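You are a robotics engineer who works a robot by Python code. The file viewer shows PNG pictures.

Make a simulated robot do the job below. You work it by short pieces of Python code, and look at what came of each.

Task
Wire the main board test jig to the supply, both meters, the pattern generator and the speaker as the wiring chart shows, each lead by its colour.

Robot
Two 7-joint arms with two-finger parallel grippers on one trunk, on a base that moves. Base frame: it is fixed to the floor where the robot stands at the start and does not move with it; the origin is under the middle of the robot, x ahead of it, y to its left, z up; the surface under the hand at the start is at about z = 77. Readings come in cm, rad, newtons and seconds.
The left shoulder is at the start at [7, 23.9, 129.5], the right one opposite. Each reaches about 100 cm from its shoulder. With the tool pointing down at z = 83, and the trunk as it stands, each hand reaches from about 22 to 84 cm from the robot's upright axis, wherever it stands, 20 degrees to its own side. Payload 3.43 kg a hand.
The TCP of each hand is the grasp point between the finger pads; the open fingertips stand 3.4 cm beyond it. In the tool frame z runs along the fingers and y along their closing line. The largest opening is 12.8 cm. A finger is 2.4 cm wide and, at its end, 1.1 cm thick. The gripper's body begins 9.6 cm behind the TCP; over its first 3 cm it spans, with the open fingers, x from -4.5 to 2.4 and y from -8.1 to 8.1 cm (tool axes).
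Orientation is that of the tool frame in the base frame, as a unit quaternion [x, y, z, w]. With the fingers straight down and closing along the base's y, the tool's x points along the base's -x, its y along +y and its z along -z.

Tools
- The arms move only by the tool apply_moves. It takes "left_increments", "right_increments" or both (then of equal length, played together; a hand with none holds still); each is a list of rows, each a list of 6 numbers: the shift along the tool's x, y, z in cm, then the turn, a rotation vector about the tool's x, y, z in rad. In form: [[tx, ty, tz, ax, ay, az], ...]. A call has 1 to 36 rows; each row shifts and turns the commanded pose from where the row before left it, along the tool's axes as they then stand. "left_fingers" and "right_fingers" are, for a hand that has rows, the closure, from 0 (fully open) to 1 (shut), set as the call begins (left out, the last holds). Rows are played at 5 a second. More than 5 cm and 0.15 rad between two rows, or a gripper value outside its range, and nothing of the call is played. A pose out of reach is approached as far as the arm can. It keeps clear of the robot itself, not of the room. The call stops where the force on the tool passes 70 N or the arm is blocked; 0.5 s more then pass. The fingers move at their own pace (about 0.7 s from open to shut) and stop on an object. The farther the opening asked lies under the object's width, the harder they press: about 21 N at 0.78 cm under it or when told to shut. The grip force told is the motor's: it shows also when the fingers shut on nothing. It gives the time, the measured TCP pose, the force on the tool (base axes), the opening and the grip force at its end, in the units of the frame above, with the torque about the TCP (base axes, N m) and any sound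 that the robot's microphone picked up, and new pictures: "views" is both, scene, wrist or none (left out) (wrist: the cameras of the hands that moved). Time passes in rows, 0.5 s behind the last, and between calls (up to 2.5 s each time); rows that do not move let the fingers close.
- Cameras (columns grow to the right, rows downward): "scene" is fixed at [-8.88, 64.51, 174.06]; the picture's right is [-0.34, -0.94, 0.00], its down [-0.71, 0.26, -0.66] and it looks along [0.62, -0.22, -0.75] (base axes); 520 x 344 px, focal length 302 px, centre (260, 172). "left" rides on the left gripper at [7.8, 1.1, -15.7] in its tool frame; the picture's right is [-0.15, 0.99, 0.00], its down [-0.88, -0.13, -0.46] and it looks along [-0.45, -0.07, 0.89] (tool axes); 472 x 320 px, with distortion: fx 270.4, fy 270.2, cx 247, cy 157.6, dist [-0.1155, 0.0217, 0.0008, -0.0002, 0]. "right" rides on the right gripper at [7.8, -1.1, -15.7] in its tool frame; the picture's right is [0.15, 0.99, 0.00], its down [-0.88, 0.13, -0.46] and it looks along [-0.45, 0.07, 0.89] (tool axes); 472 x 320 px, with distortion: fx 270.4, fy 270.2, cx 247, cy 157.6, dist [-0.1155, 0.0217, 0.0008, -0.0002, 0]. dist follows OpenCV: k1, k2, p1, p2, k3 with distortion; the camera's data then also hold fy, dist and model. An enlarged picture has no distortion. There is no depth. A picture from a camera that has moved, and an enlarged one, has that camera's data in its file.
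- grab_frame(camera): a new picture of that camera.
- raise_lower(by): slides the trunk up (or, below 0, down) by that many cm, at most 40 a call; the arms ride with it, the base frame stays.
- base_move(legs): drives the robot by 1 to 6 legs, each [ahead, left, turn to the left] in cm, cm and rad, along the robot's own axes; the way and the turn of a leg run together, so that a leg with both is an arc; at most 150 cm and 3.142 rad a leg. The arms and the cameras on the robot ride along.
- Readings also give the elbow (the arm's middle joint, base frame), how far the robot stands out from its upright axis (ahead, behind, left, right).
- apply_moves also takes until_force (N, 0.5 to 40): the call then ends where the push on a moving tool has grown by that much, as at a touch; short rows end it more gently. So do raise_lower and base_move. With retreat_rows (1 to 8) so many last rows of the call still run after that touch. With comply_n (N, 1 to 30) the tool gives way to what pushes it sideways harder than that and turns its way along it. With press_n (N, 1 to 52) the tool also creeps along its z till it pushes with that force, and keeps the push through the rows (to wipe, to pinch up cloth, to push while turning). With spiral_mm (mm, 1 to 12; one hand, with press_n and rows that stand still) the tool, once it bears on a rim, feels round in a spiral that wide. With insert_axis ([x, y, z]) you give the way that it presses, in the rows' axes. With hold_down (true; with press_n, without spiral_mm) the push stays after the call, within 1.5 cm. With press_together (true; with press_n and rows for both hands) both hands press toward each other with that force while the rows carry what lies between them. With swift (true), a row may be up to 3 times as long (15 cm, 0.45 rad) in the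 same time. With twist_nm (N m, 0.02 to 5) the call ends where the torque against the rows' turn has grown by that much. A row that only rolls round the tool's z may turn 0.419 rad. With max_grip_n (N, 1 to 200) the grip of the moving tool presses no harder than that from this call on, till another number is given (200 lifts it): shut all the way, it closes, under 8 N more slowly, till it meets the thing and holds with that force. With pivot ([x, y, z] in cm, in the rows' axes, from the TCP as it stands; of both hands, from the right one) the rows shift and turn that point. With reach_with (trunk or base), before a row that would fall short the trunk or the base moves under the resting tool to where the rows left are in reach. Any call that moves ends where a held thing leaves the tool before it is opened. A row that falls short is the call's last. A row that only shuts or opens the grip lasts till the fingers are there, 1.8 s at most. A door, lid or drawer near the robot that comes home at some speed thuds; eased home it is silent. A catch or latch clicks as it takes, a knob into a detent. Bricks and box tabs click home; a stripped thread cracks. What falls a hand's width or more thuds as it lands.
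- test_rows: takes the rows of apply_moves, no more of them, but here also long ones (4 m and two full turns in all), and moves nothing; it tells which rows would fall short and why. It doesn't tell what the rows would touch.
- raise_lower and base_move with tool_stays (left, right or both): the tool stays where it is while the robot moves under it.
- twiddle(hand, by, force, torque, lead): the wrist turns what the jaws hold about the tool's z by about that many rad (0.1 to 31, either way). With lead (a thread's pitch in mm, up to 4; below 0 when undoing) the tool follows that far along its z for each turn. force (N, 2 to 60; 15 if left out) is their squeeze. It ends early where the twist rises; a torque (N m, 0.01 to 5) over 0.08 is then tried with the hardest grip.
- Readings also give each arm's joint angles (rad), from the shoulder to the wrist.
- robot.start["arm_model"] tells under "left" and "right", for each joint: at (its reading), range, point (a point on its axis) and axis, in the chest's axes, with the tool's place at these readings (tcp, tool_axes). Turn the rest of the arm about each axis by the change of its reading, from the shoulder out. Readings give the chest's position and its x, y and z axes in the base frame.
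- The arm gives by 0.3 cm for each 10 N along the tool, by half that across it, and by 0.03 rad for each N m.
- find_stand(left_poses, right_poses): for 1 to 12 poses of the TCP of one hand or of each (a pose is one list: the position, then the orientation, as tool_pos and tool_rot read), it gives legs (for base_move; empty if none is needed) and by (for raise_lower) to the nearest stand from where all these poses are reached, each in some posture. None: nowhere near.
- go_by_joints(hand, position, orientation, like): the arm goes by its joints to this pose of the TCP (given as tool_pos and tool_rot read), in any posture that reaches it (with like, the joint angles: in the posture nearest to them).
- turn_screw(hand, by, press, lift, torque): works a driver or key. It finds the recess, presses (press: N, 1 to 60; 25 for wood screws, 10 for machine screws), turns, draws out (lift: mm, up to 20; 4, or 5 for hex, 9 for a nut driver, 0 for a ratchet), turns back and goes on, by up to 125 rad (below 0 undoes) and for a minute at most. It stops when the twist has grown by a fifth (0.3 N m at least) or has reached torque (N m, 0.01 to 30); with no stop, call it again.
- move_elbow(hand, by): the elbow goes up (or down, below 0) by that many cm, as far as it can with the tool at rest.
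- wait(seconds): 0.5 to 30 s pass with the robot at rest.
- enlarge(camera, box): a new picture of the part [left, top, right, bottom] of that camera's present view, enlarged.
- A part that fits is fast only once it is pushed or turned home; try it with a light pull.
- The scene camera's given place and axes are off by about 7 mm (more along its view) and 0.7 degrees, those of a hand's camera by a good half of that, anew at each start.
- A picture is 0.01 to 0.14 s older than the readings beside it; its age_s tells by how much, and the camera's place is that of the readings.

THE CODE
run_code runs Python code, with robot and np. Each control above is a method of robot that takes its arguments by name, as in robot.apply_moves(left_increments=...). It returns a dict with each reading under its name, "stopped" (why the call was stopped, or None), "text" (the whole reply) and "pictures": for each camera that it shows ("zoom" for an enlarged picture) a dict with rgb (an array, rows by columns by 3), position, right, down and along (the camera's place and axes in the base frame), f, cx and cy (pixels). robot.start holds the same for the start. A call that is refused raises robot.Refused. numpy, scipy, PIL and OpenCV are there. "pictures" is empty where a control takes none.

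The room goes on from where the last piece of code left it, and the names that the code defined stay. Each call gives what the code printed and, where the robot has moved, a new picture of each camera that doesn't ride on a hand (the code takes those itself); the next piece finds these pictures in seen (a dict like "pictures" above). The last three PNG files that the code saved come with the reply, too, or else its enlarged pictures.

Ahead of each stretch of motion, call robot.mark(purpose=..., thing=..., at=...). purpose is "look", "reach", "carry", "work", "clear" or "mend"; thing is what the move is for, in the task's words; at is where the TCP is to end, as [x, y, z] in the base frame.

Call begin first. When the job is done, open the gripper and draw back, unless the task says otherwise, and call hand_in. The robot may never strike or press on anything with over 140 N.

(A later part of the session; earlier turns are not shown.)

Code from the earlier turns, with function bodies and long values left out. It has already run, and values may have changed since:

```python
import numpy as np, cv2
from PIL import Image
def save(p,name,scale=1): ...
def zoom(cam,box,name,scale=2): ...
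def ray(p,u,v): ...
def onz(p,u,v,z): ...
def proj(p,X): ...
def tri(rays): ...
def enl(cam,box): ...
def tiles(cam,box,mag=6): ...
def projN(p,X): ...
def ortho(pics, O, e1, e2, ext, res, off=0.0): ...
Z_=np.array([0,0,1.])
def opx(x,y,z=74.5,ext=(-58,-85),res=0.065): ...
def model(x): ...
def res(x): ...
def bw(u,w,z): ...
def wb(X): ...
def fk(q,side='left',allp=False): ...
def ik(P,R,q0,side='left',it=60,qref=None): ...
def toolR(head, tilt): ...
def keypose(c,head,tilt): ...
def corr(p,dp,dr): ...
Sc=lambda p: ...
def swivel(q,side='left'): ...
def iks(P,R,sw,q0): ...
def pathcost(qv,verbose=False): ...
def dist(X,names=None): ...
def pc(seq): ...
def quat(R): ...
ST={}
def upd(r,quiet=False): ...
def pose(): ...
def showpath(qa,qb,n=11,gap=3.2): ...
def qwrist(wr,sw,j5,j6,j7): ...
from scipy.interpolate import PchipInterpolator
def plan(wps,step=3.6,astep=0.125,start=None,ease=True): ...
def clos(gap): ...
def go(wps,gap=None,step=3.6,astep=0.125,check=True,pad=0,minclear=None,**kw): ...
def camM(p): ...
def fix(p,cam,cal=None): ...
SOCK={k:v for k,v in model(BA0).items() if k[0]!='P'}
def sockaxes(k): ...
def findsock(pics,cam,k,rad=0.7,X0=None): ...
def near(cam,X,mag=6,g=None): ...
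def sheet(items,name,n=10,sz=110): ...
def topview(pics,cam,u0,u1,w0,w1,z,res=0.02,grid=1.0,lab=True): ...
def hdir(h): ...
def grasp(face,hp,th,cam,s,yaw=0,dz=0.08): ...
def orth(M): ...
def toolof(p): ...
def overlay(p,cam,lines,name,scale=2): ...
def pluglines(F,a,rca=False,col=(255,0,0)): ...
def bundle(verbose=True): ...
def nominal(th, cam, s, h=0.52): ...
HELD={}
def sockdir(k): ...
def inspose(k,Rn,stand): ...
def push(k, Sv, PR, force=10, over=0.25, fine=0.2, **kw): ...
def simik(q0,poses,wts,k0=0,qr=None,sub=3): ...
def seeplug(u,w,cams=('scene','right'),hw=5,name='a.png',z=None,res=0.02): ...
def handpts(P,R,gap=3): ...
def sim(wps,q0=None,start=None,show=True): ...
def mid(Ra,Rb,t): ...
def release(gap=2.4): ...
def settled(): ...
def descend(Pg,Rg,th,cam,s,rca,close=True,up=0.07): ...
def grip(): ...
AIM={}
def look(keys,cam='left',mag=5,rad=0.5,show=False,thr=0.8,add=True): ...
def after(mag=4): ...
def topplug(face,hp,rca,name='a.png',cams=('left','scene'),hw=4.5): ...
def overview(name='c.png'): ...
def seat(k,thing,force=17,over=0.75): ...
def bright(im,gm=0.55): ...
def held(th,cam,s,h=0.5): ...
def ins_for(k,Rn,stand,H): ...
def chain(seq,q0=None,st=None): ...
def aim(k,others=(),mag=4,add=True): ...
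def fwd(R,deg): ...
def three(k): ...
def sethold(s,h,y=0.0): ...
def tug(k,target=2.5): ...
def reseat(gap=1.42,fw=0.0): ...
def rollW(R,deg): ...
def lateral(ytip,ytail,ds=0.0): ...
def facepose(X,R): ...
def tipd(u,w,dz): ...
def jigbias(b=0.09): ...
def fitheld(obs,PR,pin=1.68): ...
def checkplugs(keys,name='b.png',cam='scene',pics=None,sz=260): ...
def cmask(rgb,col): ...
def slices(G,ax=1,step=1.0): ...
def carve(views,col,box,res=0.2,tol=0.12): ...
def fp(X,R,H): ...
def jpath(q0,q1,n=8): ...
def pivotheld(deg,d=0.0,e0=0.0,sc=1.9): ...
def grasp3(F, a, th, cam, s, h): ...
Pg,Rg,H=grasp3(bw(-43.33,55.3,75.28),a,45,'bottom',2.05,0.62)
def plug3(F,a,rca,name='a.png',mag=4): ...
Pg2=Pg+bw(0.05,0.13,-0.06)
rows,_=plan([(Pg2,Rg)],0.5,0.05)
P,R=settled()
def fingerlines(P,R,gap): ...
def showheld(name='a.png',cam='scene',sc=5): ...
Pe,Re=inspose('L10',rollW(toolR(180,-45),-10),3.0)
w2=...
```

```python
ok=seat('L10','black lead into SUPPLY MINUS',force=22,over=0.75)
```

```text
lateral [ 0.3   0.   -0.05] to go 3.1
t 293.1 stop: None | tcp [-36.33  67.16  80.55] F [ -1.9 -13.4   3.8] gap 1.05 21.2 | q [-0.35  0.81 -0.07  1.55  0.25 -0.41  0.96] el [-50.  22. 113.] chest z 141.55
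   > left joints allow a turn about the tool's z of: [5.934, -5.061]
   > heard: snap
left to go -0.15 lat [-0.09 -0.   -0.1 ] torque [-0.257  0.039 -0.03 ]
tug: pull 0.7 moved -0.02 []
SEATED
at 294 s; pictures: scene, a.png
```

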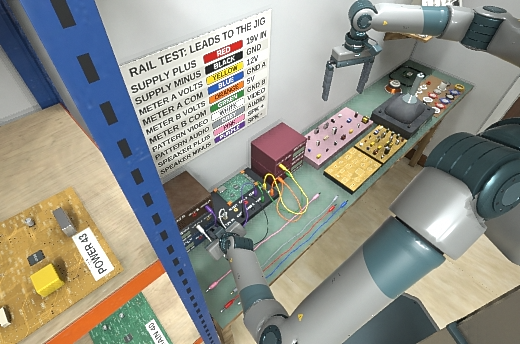

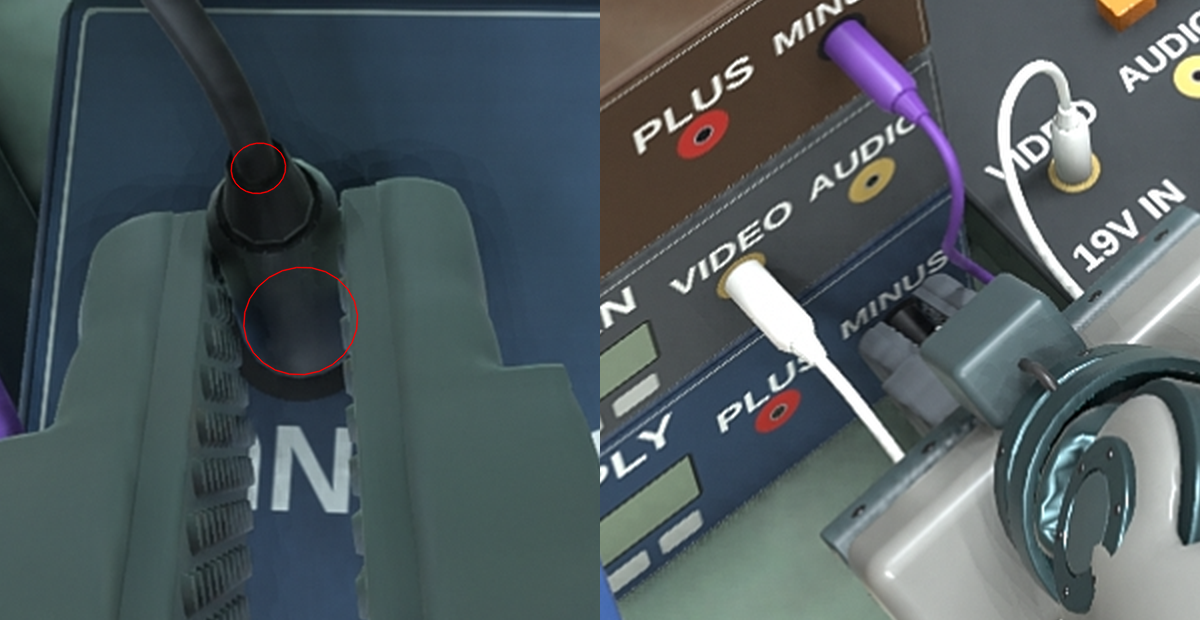

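```python
topplug((13.02,48.82),270,True,'a.png',cams=('right','scene'))
P,R=pose()
Pg,Rg=grasp((13.15,48.9),270,54,'top',1.8)
w0=[(P-2*R[:,2],R),(P-5.5*R[:,2]+bw(0.5,-3,0),R)]
w1=[(bw(-27,53,86.5),toolR(190,-38)),(bw(-10,48.5,86),fwd(toolR(225,0),10)),(Pg+bw(-3,-0.5,5),toolR(262,44)),(Pg+1.8*Z_,Rg)]
q,st=sim(w0+w1)
H=held(54,'top',1.8,0.55);H['rca']=True
Pe,Re=ins_for('J11',toolR(225,-36),3.0,H)
w2=[fp((12.0,48.3,78),mid(Rg,toolR(265,-36),0.2),H),fp((3,48,80.5),fwd(toolR(258,-5),8),H),fp((-12,51,81),toolR(240,-32),H),fp((-25,59,82),toolR(228,-36),H),fp((-26,68,82),toolR(225,-36),H),(Pe,Re)]
q2,_=sim(w2,q,(Pg+1.8*Z_,Rg))
```

```text
sim rows 24 q [ 0.03 -0.26  0.51  1.55  0.69 -1.55  1.44] sw [83, 72, 36, 11, -3, -16] -25 limit margin 0.14 j 2 |j6|min 0.43 forearm-rack 11.3 other 18.2 hand 1.6 lstack
sim rows 23 q [ 0.15  0.31 -0.08  1.58 -0.28 -1.51  1.26] sw [-26, -26, -20, -5, 16, 27] 24 limit margin 0.09 j 2 |j6|min 1.51 forearm-rack 28.3 other 18.4 hand 3.1 jig
at 294 s; pictures: a.png
```

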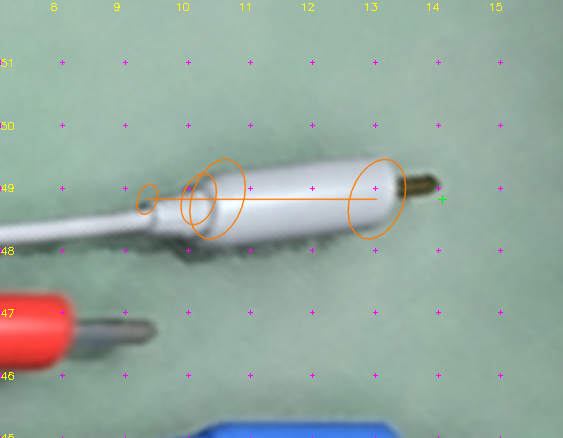

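```python
Pg,Rg=grasp((13.25,49.03),277,54,'top',1.8)
robot.mark(purpose='clear',thing='black lead',at=w0[-1][0].round(1).tolist())
release(2.3)
go(w0)
gl=robot.grab_frame(camera='left')['pictures']['left'];save(gl,'b.png',2)
w1=[(bw(-27,53,86.5),toolR(190,-38)),(bw(-10,48.5,86),fwd(toolR(228,0),10)),(Pg+bw(-3,-0.5,5),toolR(268,44)),(Pg+1.8*Z_,Rg)]
q,st=sim(w1)
overview()
```

```text
t 296.1 stop: None | tcp [-36.51  60.09  84.11] F [-0.7  0.1  0. ] gap 2.24 0.0 | q [-0.61  0.78  0.11  1.8   0.17 -0.48  1.  ] el [-53.  15. 115.] chest z 141.56
   > left joints allow a turn about the tool's z of: [5.585, -5.236]
   rows 4 clear 1.2 lstack err [-0.01 -0.08 -0.17] 0.16 swivel 86
sim rows 22 q [-0.01 -0.32  0.53  1.61  0.68 -1.47  1.48] sw [82, 49, 19, 1, -13, -27] -29 limit margin 0.08 j 2 |j6|min 0.6 forearm-rack 14.8 other 18.2 hand 7.0 jig
at 296 s; pictures: scene, b.png, c.png
```

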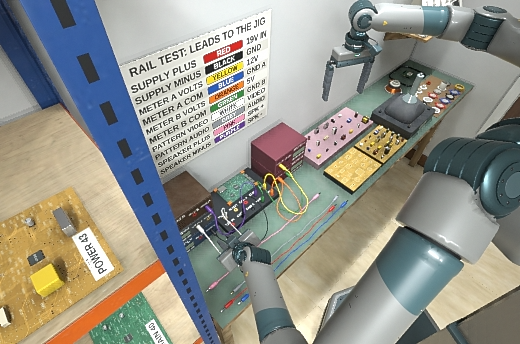

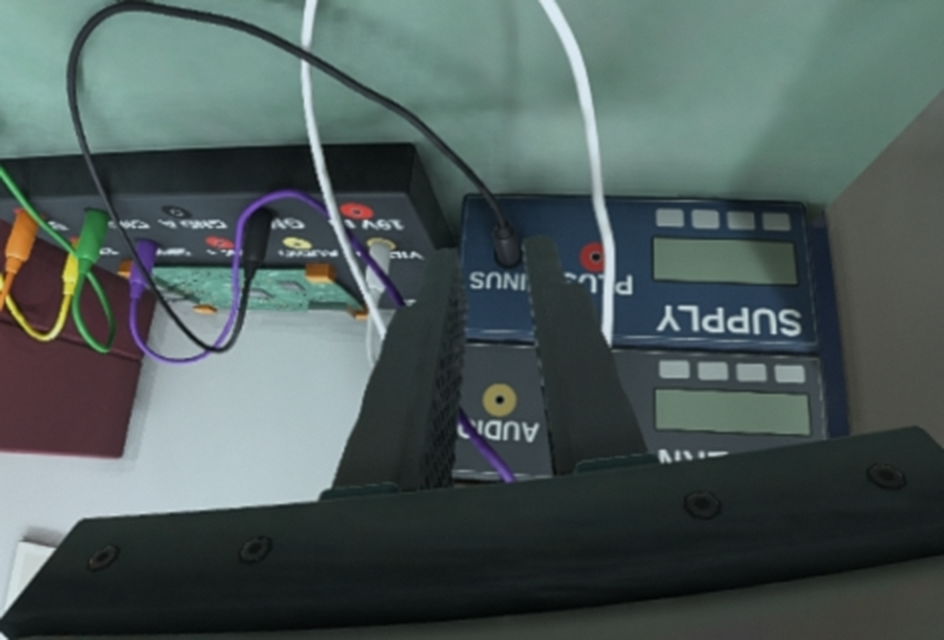

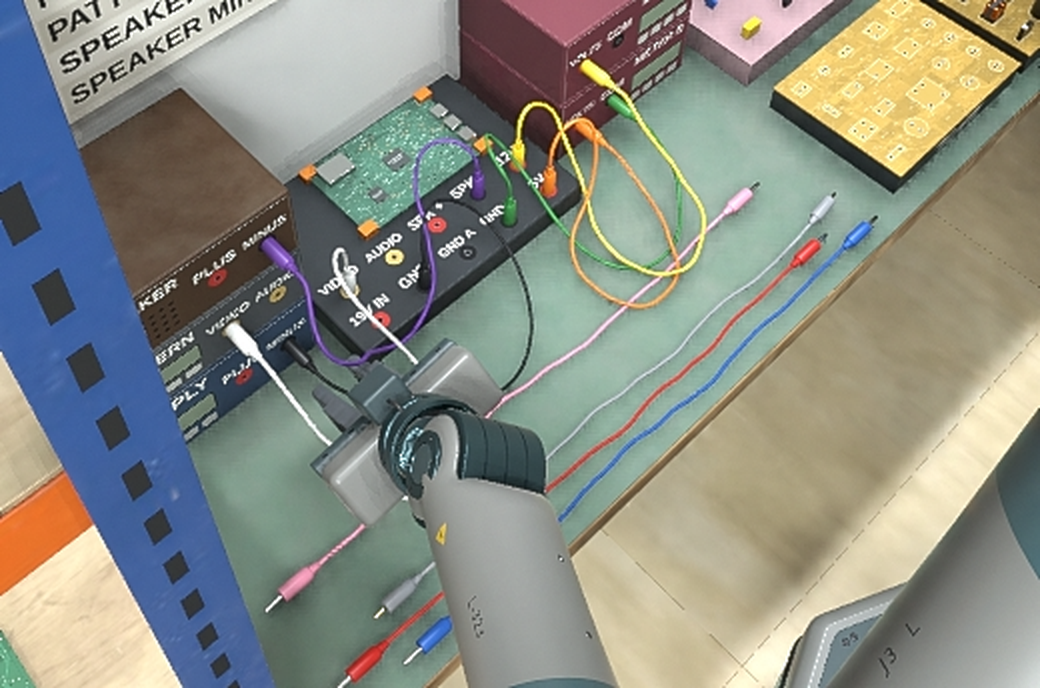

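```python
P,R=pose()
ps=near('scene',P+3*R[:,2]+bw(2,2,0),6);save(ps,'a.png',2)
pl2=near('left',bw(-31,64,81),2.2);save(pl2,'b.png',2)
G=carve([(pl2,'left'),(ps,'scene')],'purple',[(-42,-18),(58,70),(74.2,95)],res=0.15,tol=0.05);print('purple');slices(G,ax=0,step=1)
print(wb(P+R@[-1.2,0,3.4]),wb(P+R@[1.2,0,3.4]))
```

```text
purple
-32.0 [[-32.0, 62.5, 82.4]]
-31.0 [[-31.0, 62.6, 81.3]]
-28.0 [[-28.0, 63.7, 78.5]]
-27.0 [[-26.9, 64.2, 77.8]]
-26.0 [[-26.0, 64.6, 77.4]]
-25.0 [[-25.0, 63.8, 83.5], [-25.0, 65.1, 77.2]]
-24.0 [[-23.9, 65.7, 77.3], [-23.9, 65.1, 82.4]]
-23.0 [[-23.0, 66.3, 80.3]]
-22.0 [[-22.0, 67.6, 79.6]]
-21.0 [[-20.9, 69.0, 78.4]]
-20.0 [[-20.1, 69.8, 76.7]]
[-36.242  63.378  82.645] [-35.94   61.716  80.94 ]
at 296 s; pictures: a.png, b.png
```

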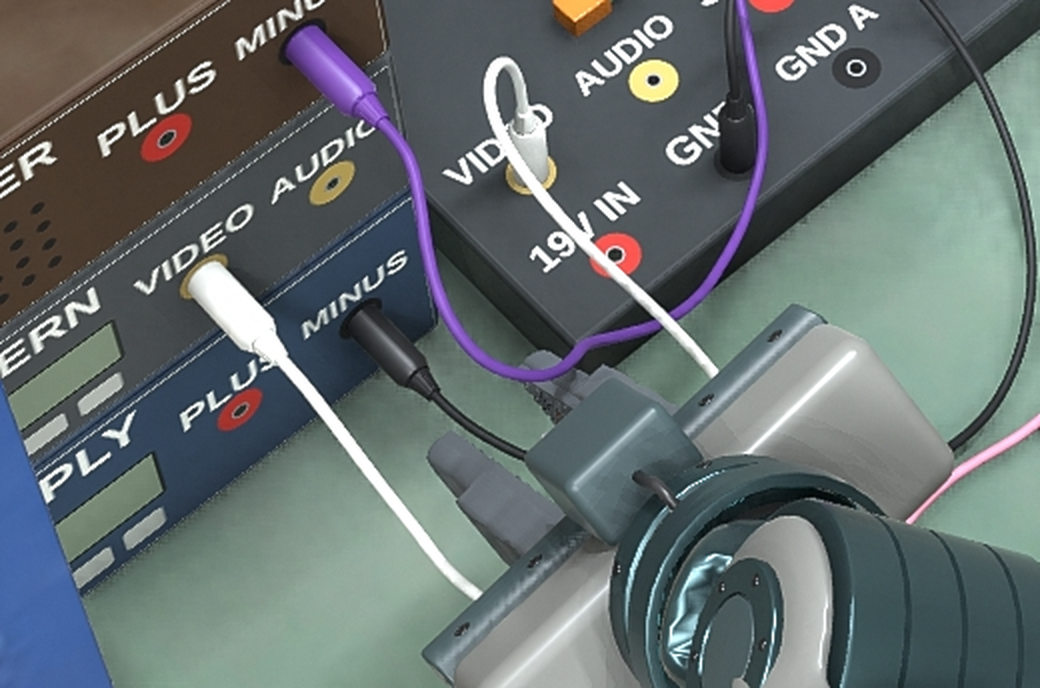

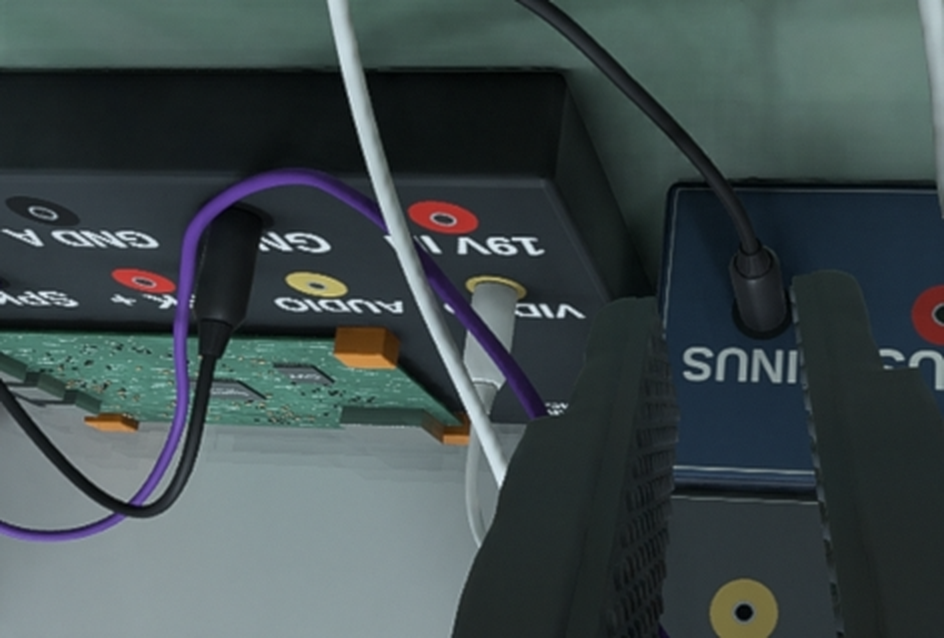

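```python
P,R=pose()
w1=[(P+bw(0.3,-4,0),R),(bw(-27,51.5,86),toolR(190,-38)),(bw(-10,48.5,86),fwd(toolR(228,0),10)),(Pg+bw(-3,-0.5,5),toolR(268,44)),(Pg+1.8*Z_,Rg)]
q,st=sim(w1)
robot.mark(purpose='reach',thing='grey lead, plug for AUDIO on the jig',at=Pg.round(1).tolist())
go(w1,gap=2.4,minclear=2)
topplug((13.25,49.03),277,True,'a.png',cams=('left',));overview()
checkplugs(['L10','J10','J30','L12'],'b.png')
```

```text
sim rows 23 q [ 0.   -0.34  0.56  1.61  0.66 -1.49  1.46] sw [87, 55, 22, 3, -12, -25] -31 limit margin 0.06 j 2 |j6|min 0.48 forearm-rack 14.0 other 18.2 hand 7.6 jig
t 301.3 stop: None | tcp [ 9.38 48.6  78.93] F [-0.3 -0.4  0.7] gap 2.34 0.0 | q [-0.09 -0.16  0.3   1.62  0.82 -1.32  1.64] el [-14.  13.  99.] chest z 141.51
   > left joints allow a turn about the tool's z of: [6.283, 0.0]
   rows 23 clear 7.6 jig err [-0.05  0.04  0.08] 0.08 swivel -13
at 301 s; pictures: scene, a.png, c.png, b.png
```

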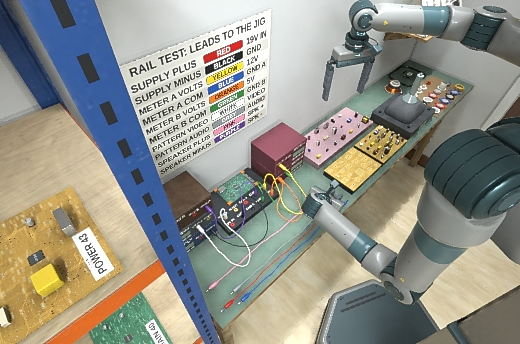

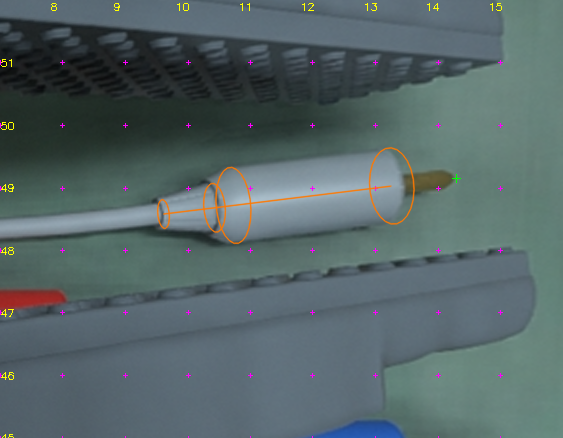

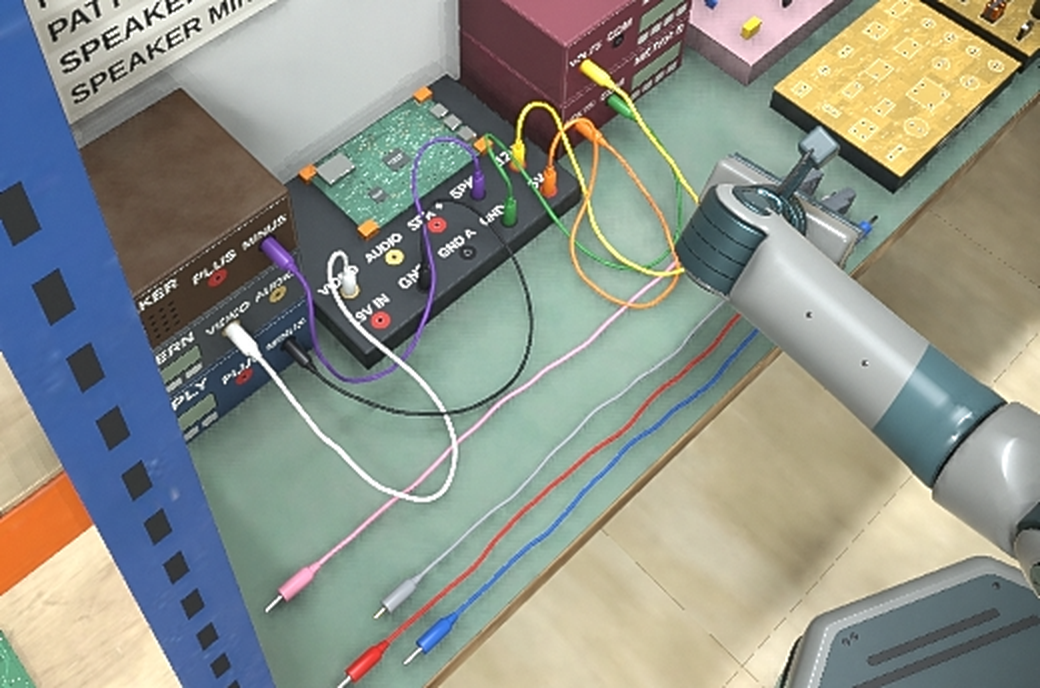

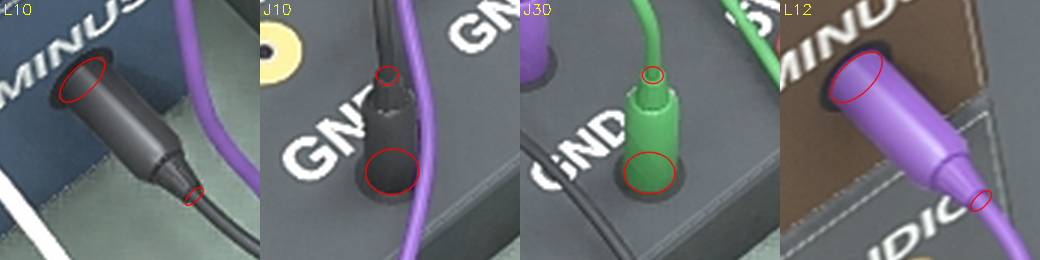

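```python
Pg,Rg=grasp((13.2,49.03),277,54,'top',1.8)
print(descend(Pg,Rg,54,'top',1.8,True))
ps=near('scene',bw(-21,68,80),6);save(ps,'b.png',2)
pr=near('right',bw(-20,68,80),4);save(pr,'c.png',2)
```

```text
t 304.4 stop: None | tcp [ 9.33 48.69 77.13] F [-0.5 -0.4  0.1] gap 2.34 0.1 | q [-0.09 -0.16  0.3   1.56  0.83 -1.29  1.6 ] el [-14.  14.  99.] chest z 141.51
   > left joints allow a turn about the tool's z of: [6.283, 0.0]
   > a touch in row 10; it went on from row 13
corner [11.43 48.78 74.05] err [ 0.01 -0.04 -0.04]
gap 1.05 21.1 [1.  0.5 0.1]
True
at 305 s; pictures: scene, a.png, b.png, c.png
```

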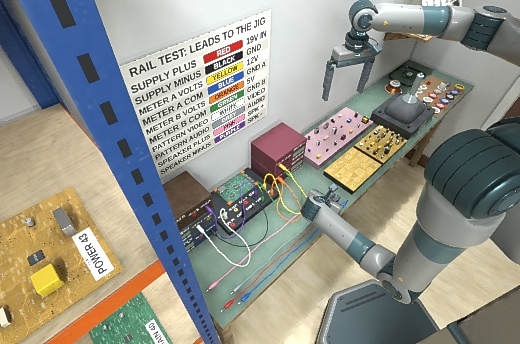

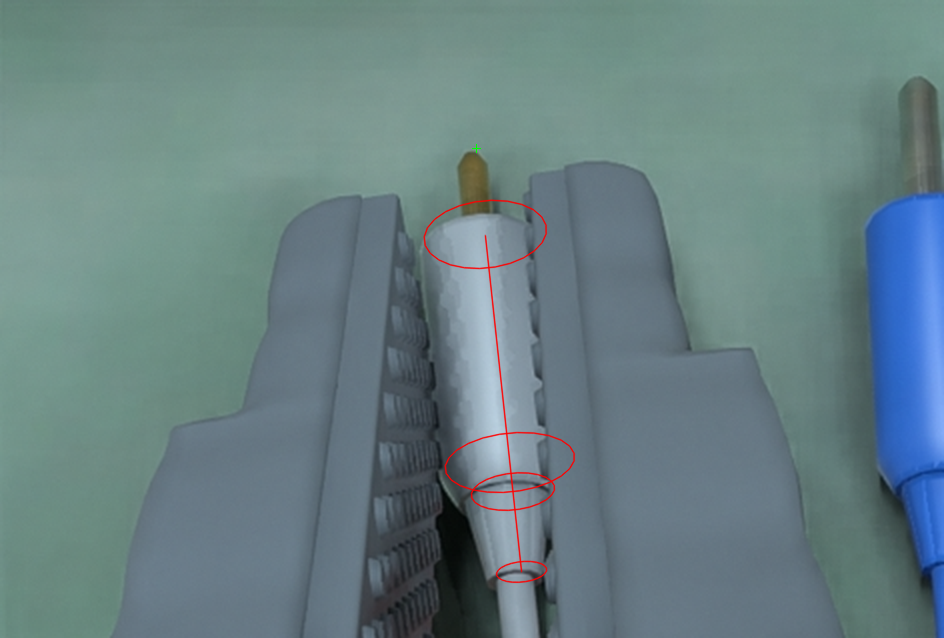

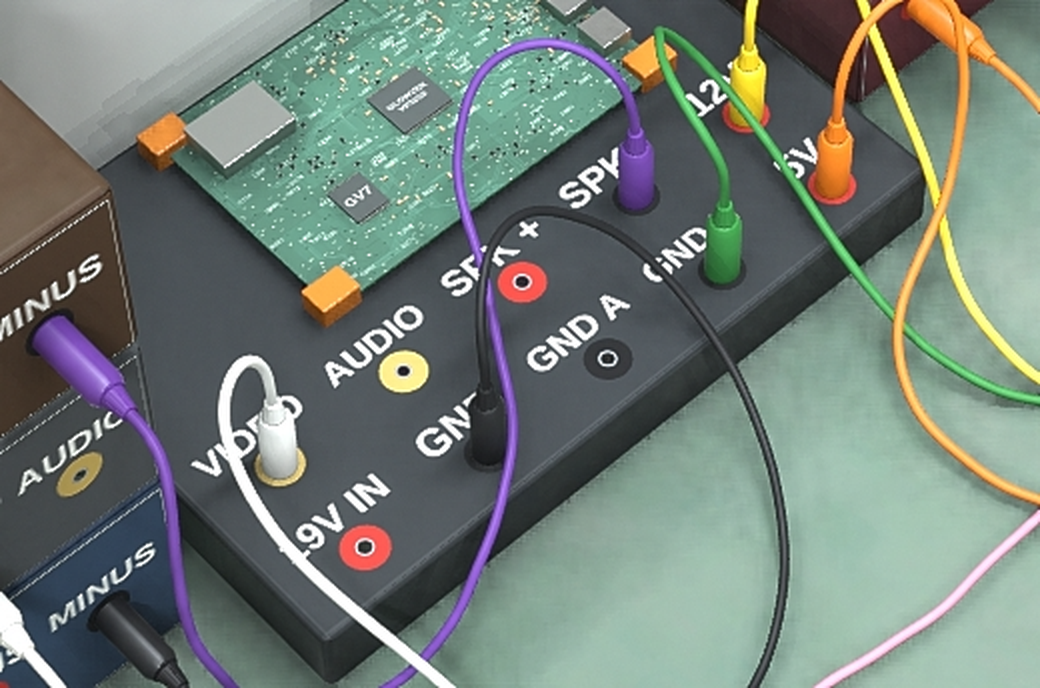

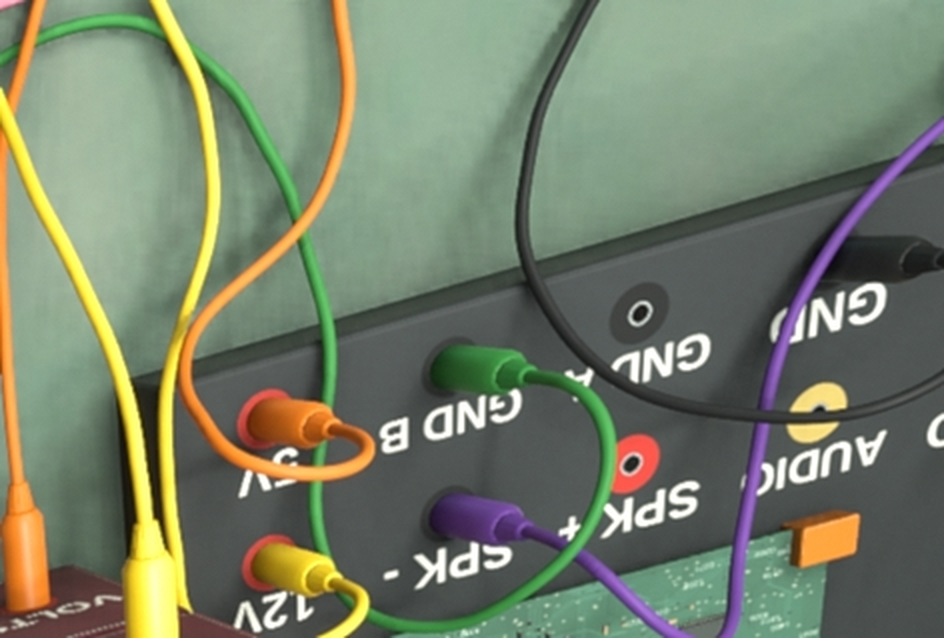

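```python
sethold(1.71,0.55,-0.05)
def tri2(pa,ca,A,pb,cb,B,z=(74,95)):
    qa,qb=fix(pa,ca),fix(pb,cb);B=np.array(B,float);t=np.r_[0,np.cumsum(np.linalg.norm(np.diff(B,axis=0),axis=1))];Bd=(PchipInterpolator(t,B)(np.linspace(0,t[-1],600))+.5)/2-.5;out=[]
    for u,v in A:
        u,v=(u+.5)/2-.5,(v+.5)/2-.5;d=qa['along']+(u-qa['cx'])/qa['f']*qa['right']+(v-qa['cy'])/qa['f']*qa['down'];zs=np.arange(z[0],z[1],0.05)
        X=qa['position']+((zs-qa['position'][2])/d[2])[:,None]*d;uv=proj(qb,X).T;D=np.linalg.norm(uv[:,None]-Bd[None],axis=2).min(1)
        c=[i for i in range(1,len(D)-1) if D[i]<1.2 and D[i]<=D[i-1] and D[i]<D[i+1]];print([wb(X[i]).round(1).tolist() for i in c])
tri2(ps,'scene',[(484,340),(482,290),(500,235),(545,210),(600,225),(650,262),(700,320),(745,390),(775,470),(785,560),(770,660)],pr,'right',[(944,375),(880,405),(800,418),(700,410),(620,385),(560,330),(525,250),(525,180),(550,90),(595,0)])
G=carve([(pr,'right'),(ps,'scene')],'purple',[(-26,-10),(64,78),(76,90)],res=0.15,tol=0.05);print('purple');slices(G,ax=1,step=1)
G=carve([(pr,'right'),(ps,'scene')],'green',[(-18,-5),(62,78),(76,90)],res=0.15,tol=0.05);print('green');slices(G,ax=1,step=1.5)
```

```text
[[-20.3, 70.7, 76.7]]
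[[-20.3, 70.7, 79.6]]
[[-20.0, 70.0, 83.0], [-20.5, 69.4, 84.1]]
[[-18.2, 69.8, 82.8]]
[[-16.4, 69.2, 81.0]]
[[-15.3, 68.0, 79.1]]
[[-14.8, 66.1, 77.3]]
[[-15.1, 63.7, 76.1]]
[[-16.1, 61.2, 75.2]]
[]
[]
purple
65.0 [[-25.1, 65.0, 76.9]]
66.0 [[-23.5, 66.0, 77.2]]
67.0 [[-22.4, 66.9, 77.6], [-16.4, 67.0, 84.6]]
68.0 [[-16.0, 68.0, 84.6], [-21.6, 68.0, 77.8]]
69.0 [[-21.0, 69.0, 78.1], [-15.2, 69.0, 85.5]]
70.0 [[-20.5, 69.9, 78.5], [-14.7, 69.9, 86.0]]
71.0 [[-19.9, 70.9, 79.1], [-12.6, 71.0, 78.4], [-14.6, 71.0, 86.1]]
72.0 [[-19.3, 72.0, 79.8], [-14.6, 72.0, 85.9], [-12.7, 72.0, 77.9], [-12.9, 72.1, 82.9]]
73.0 [[-18.9, 72.9, 80.1], [-13.3, 72.9, 83.8], [-14.9, 72.9, 85.7]]
74.0 [[-18.4, 74.0, 80.8], [-15.3, 74.0, 85.0], [-14.1, 74.0, 84.1]]
75.0 [[-17.4, 75.0, 77.4], [-16.8, 75.0, 82.7]]
green
64.5 [[-9.2, 64.5, 76.6]]
66.0 [[-9.1, 66.0, 77.0], [-10.6, 66.0, 80.8]]
67.5 [[-12.6, 67.5, 78.6]]
69.0 [[-11.7, 69.0, 85.2], [-12.7, 69.0, 83.7]]
70.5 [[-11.5, 70.5, 84.9], [-12.2, 70.5, 84.0]]
72.0 [[-11.0, 72.0, 83.7]]
73.5 [[-9.6, 73.4, 80.3]]
at 305 s; pictures: none, as the robot has not moved
```

```python
P,R=pose()
Pe,Re=inspose('J11',toolR(243,-36),2.6)
w2=[facepose((12.0,49.3,78),mid(R,toolR(272,-36),0.2)),facepose((4,52,82),fwd(toolR(262,-5),10)),facepose((-9,57,85),fwd(toolR(250,-30),6)),facepose((-19.5,65.5,86.5),toolR(243,-36)),facepose((-23.6,71.3,84),Re),(Pe,Re)]
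q2,_=sim(w2);print(wb(Pe));print(robot.test_rows(left_increments=plan(w2)[0])['text'][:300])
```

```text
sim rows 21 q [ 0.28  0.35 -0.22  1.41 -0.24 -1.67  1.62] sw [-13, -13, -5, 12, 26, 29] 29 limit margin -0.02 j 6 |j6|min 1.33 forearm-rack 29.1 other 14.4 hand 2.6 jig
[-20.987  70.305  83.378]
every row is in reach
at 305 s; pictures: scene
```

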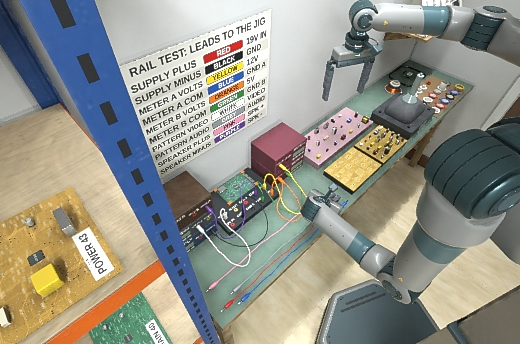

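```python
w2[1]=facepose((4,52,82),fwd(toolR(262,-5),14));w2[2]=facepose((-9,57,85),fwd(toolR(250,-30),10));sim(w2)
robot.mark(purpose='carry',thing='grey lead, plug for AUDIO on the jig',at=Pe.round(1).tolist())
go(w2,minclear=1.5)
aim('J11',['J00','J21','J20']);overview()
save(robot.grab_frame(camera='left')['pictures']['left'],'b.png',2)
```

```text
sim rows 21 q [ 0.28  0.32 -0.18  1.41 -0.27 -1.67  1.59] sw [-13, -14, -7, 9, 24, 27] 27 limit margin 0.03 j 6 |j6|min 1.33 forearm-rack 30.0 other 14.4 hand 2.6 jig
t 309.9 stop: None | tcp [-20.98  70.16  83.45] F [-0.9  1.1  0.7] gap 1.05 21.2 | q [ 0.26  0.1   0.14  1.44 -0.56 -1.56  1.33] el [-18.  31. 101.] chest z 141.7
   > left joints allow a turn about the tool's z of: [5.411, -1.745]
   rows 21 clear 2.6 jig err [ 0.01 -0.15  0.07] 0.49 swivel 4
J11 0.9 [0.05 0.07 0.  ] | J00 0.93 [0.06 0.07 0.  ] | J21 0.92 [0.05 0.06 0.  ] | J20 0.56 [0.05 0.04 0.  ] | 
offset [0.05 0.07 0.  ] lat [0.13 0.14 0.  ] dist 2.68 axis [-0.003  0.007 -1.   ]
at 310 s; pictures: scene, a.png, c.png, b.png
```

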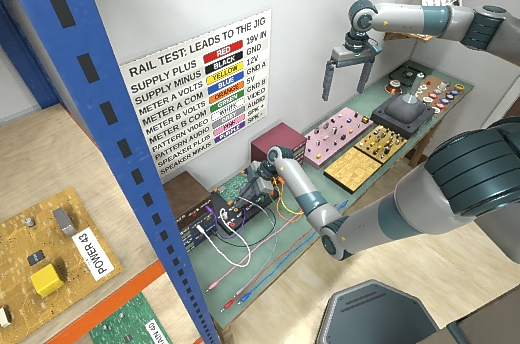

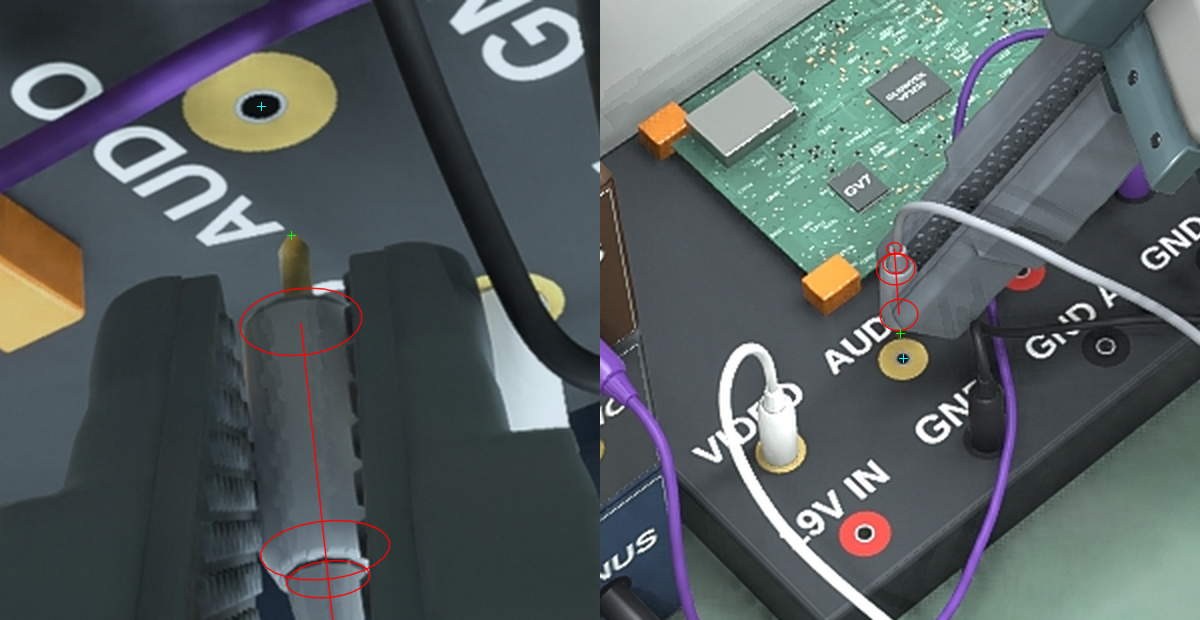

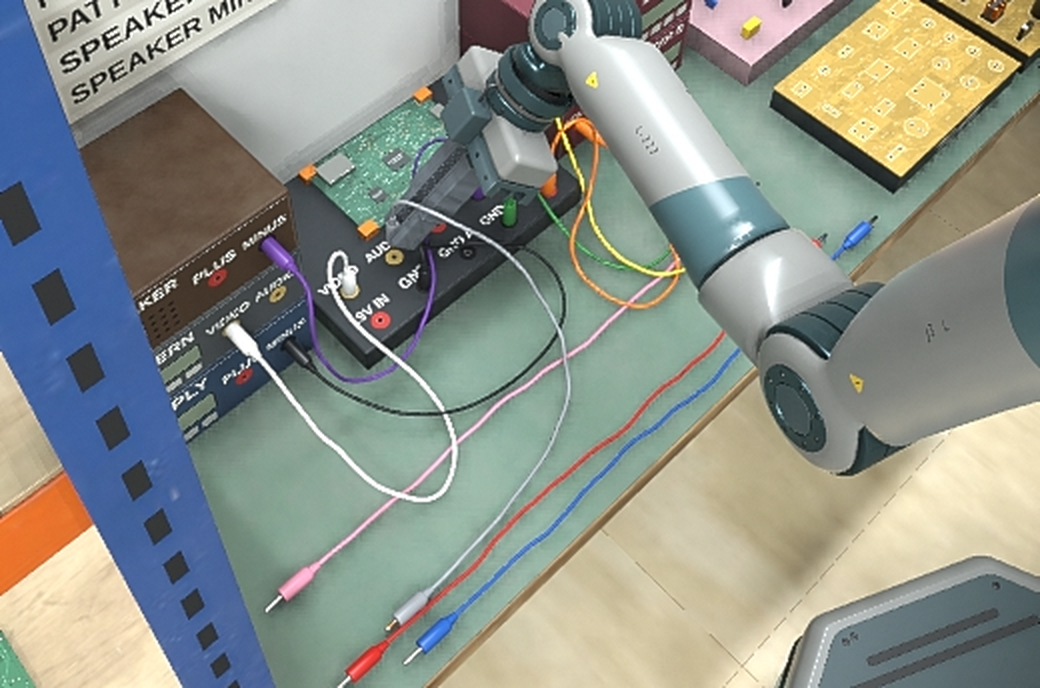

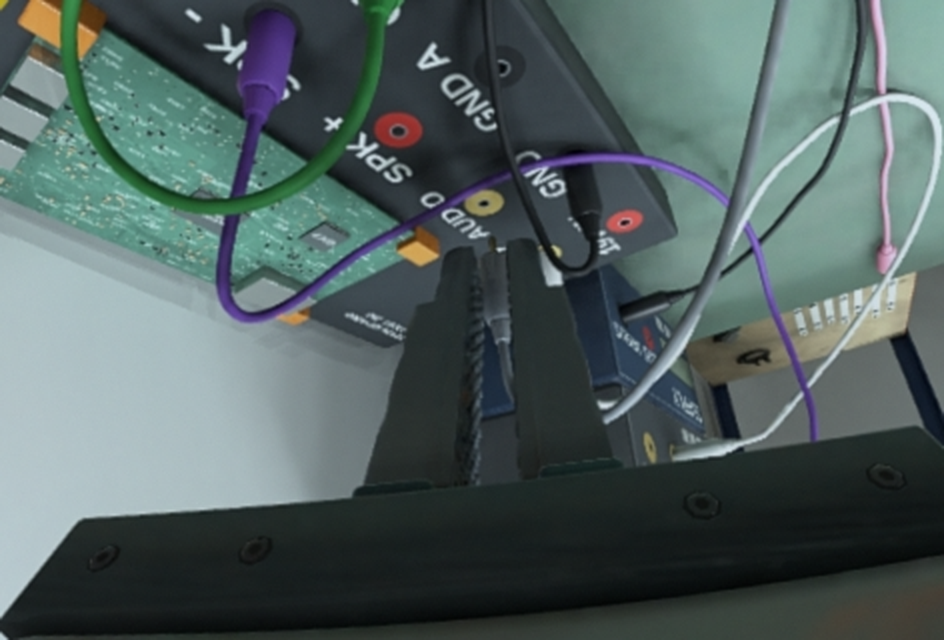

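```python
lateral(0.02,0.0);jigbias(0.1)
ok=seat('J11','grey lead into AUDIO on the jig',force=22,over=0.75)
```

```text
lateral [0.05 0.2  0.  ] to go 2.78
t 313.0 stop: stopped in row 13 (left hand): the force on the tool changed by as much as was asked; the commanded pose now lies on the row's line, as far along as the tool got | tcp [-20.89  70.6   81.7 ] F [-1.1  0.4  5.2] gap 1.05 21.0 | q [ 0.27  0.09  0.14  1.37 -0.58 -1.51  1.37] el [-17.  31. 101.] chest z 141.67
   > left joints allow a turn about the tool's z of: [5.411, -1.92]
   > stopped in row 13 (left hand): the force on the tool changed by as much as was asked; the commanded pose now lies on the row's line, as far along as the tool got
left to go 1.08 lat [-0.04 -0.18  0.  ] torque [ 0.083  0.16  -0.01 ]
NOT SEATED
at 313 s; pictures: scene, a.png
```

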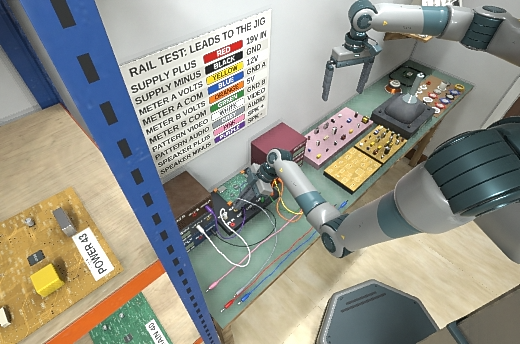

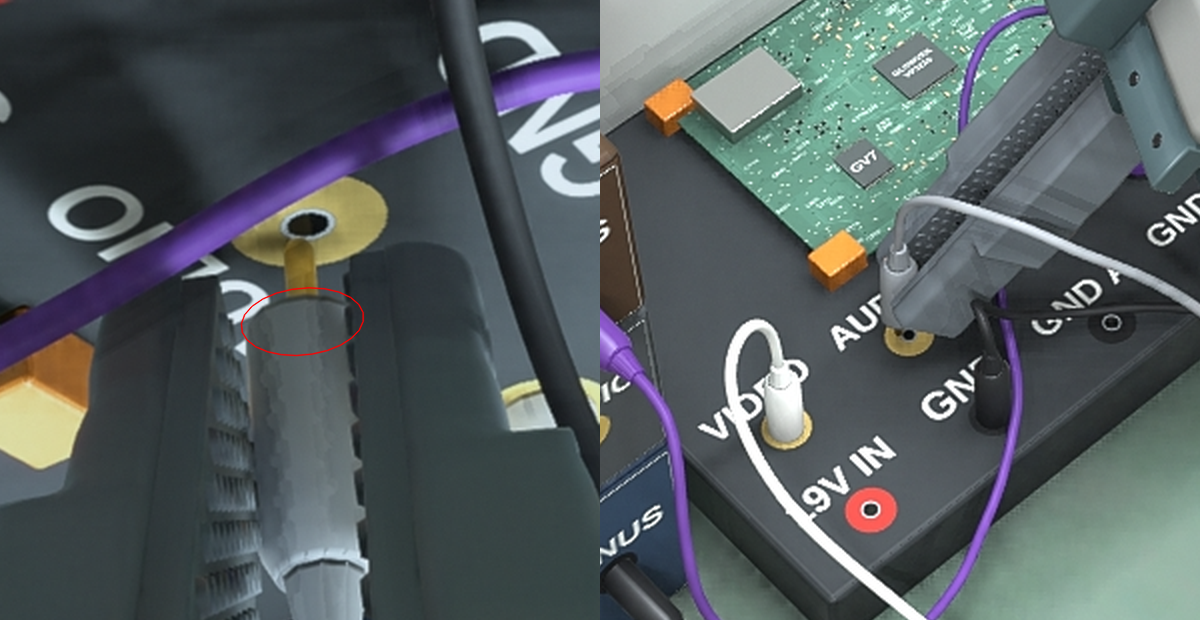

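```python
g=look(['J11','J00','J21'],add=False);P,R=toolof(g);F=P+R@HELD['F'];a=R@HELD['a'];T=F+1.05*a
S=SOCK['J11']+AIM['offs']['J11'][0]
print('tip model',wb(T).round(2),'socket seen',wb(S).round(2),'aimed',wb(AIM['S']).round(2),'axis',wb(a).round(3))
p=near('left',T,6,g);im=overlay(p,'left',pluglines(F,a,True)+[([S],(0,255,255))],None,3);Image.fromarray(im[100:860,300:1120]).save('a.png')
showheld('b.png')
print(wb(fix(p,'left')['position']),ST['left_force'])
```

```text
J11 0.8 [ 0.11 -0.    0.  ] | J00 0.92 [ 0.1  -0.02  0.  ] | J21 0.87 [ 0.12 -0.01  0.  ] | 
tip model [-23.14  71.7   76.97] socket seen [-23.01  71.44  77.02] aimed [-23.16  71.56  76.92] axis [-0.021  0.005 -1.   ]
[-7.457 62.645 89.152] [-0.1, 1.2, 5.2]
at 313 s; pictures: a.png, b.png
```

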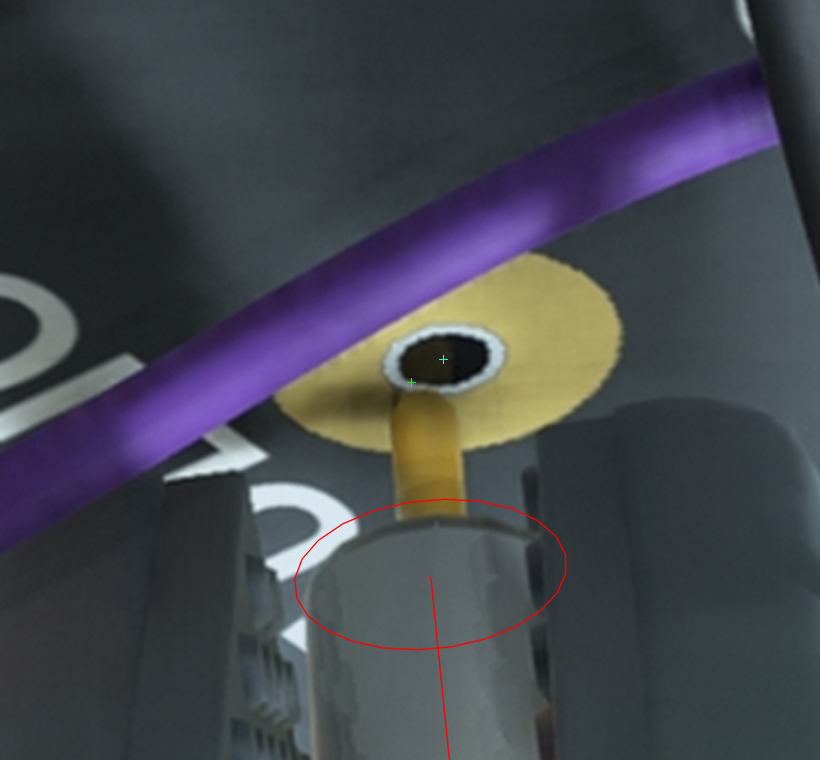

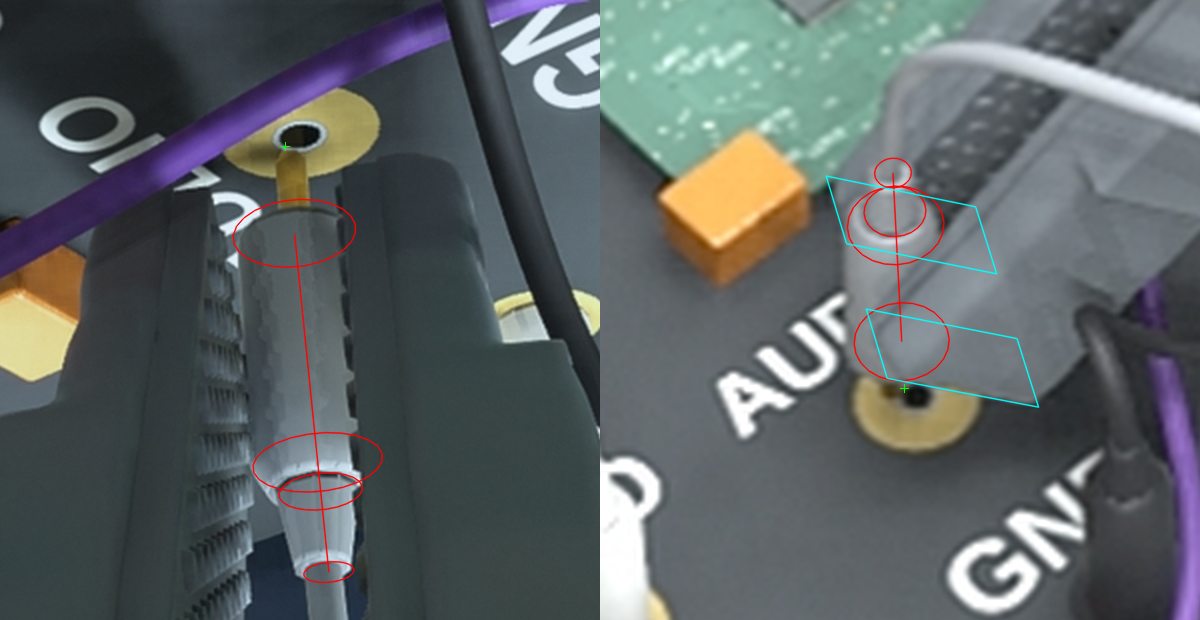

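```python
P,R=pose()
robot.mark(purpose='mend',thing='grey lead into AUDIO on the jig',at=(P+bw(0.23,-0.21,0.15)).round(1).tolist())
rows=[[*(R.T@bw(0,0,0.33)),0,0,0],[*(R.T@bw(0.12,-0.11,0.03)),0,0,0],[*(R.T@bw(0.11,-0.10,0)),0,0,0]]
r=upd(robot.apply_moves(left_increments=rows))
g=look(['J11','J00','J21'],add=False);P,R=toolof(g);F=P+R@HELD['F'];a=R@HELD['a'];T=F+1.05*a
S=SOCK['J11']+AIM['offs']['J21'][0]
print('tip model',wb(T).round(2),'socket seen',wb(S).round(2),'axis',wb(a).round(3))
p=near('left',T,6,g);im=overlay(p,'left',pluglines(F,a,True)+[([S],(0,255,255))],None,3);Image.fromarray(im[100:860,300:1120]).save('a.png')
```

```text
t 314.0 stop: None | tcp [-20.71  70.35  81.77] F [-0.   0.7  0. ] gap 1.05 21.2 | q [ 0.26  0.09  0.15  1.39 -0.57 -1.52  1.35] el [-17.  31. 101.] chest z 141.7
   > left joints allow a turn about the tool's z of: [5.411, -1.92]
J11 0.58 [ 0.19 -0.05  0.  ] | J00 0.92 [ 0.22 -0.02  0.  ] | J21 0.89 [ 0.14 -0.05  0.  ] | 
tip model [-22.97  71.43  76.92] socket seen [-22.98  71.4   77.02] axis [-0.    -0.002 -1.   ]
at 314 s; pictures: scene, a.png
```

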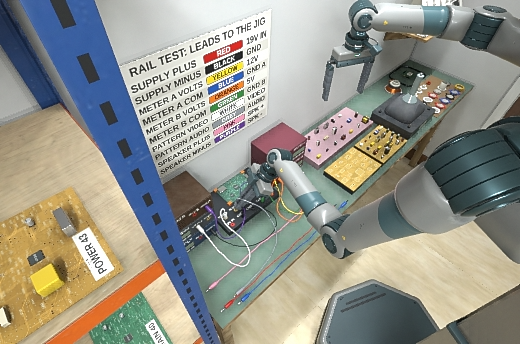

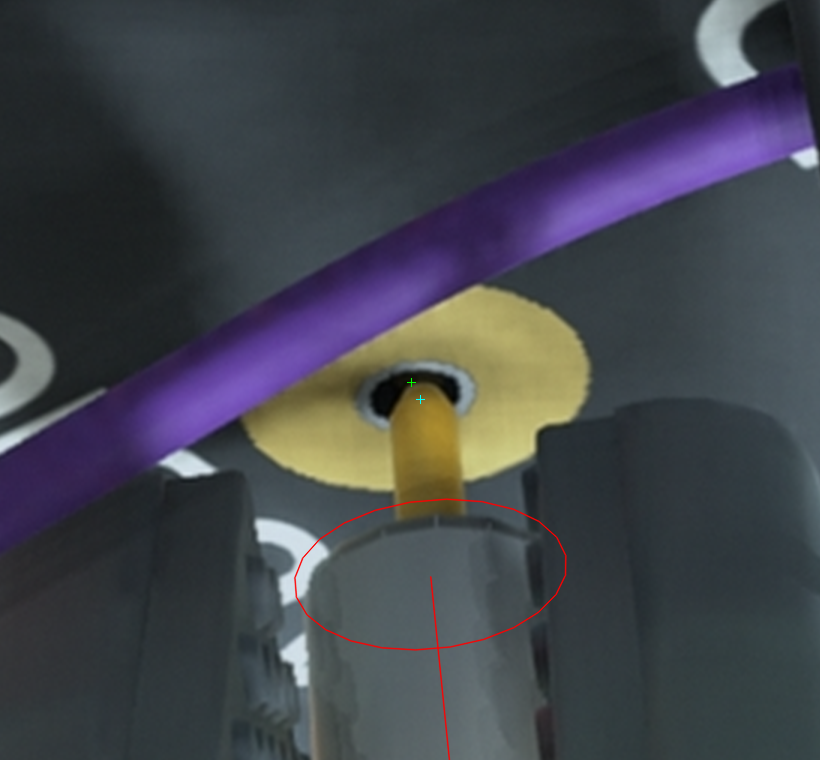

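```python
P,R=pose()
robot.mark(purpose='work',thing='grey lead into AUDIO on the jig',at=(P-1.1*Z_).round(1).tolist())
r=upd(robot.apply_moves(left_increments=[[*(R.T@(-0.2*Z_)),0,0,0]]*8,until_force=22))
if 'snap' in r['text']: tug('J11')
after()
```

```text
t 316.1 stop: None | tcp [-20.72  70.31  80.7 ] F [-2.2 -0.   9.7] gap 1.05 21.0 | q [ 0.27  0.09  0.14  1.34 -0.58 -1.48  1.38] el [-17.  31. 101.] chest z 141.63
   > left joints allow a turn about the tool's z of: [5.411, -1.745]
   > heard: snap
tug: pull 5.1 moved 0.0 []
at 317 s; pictures: scene, a.png
```

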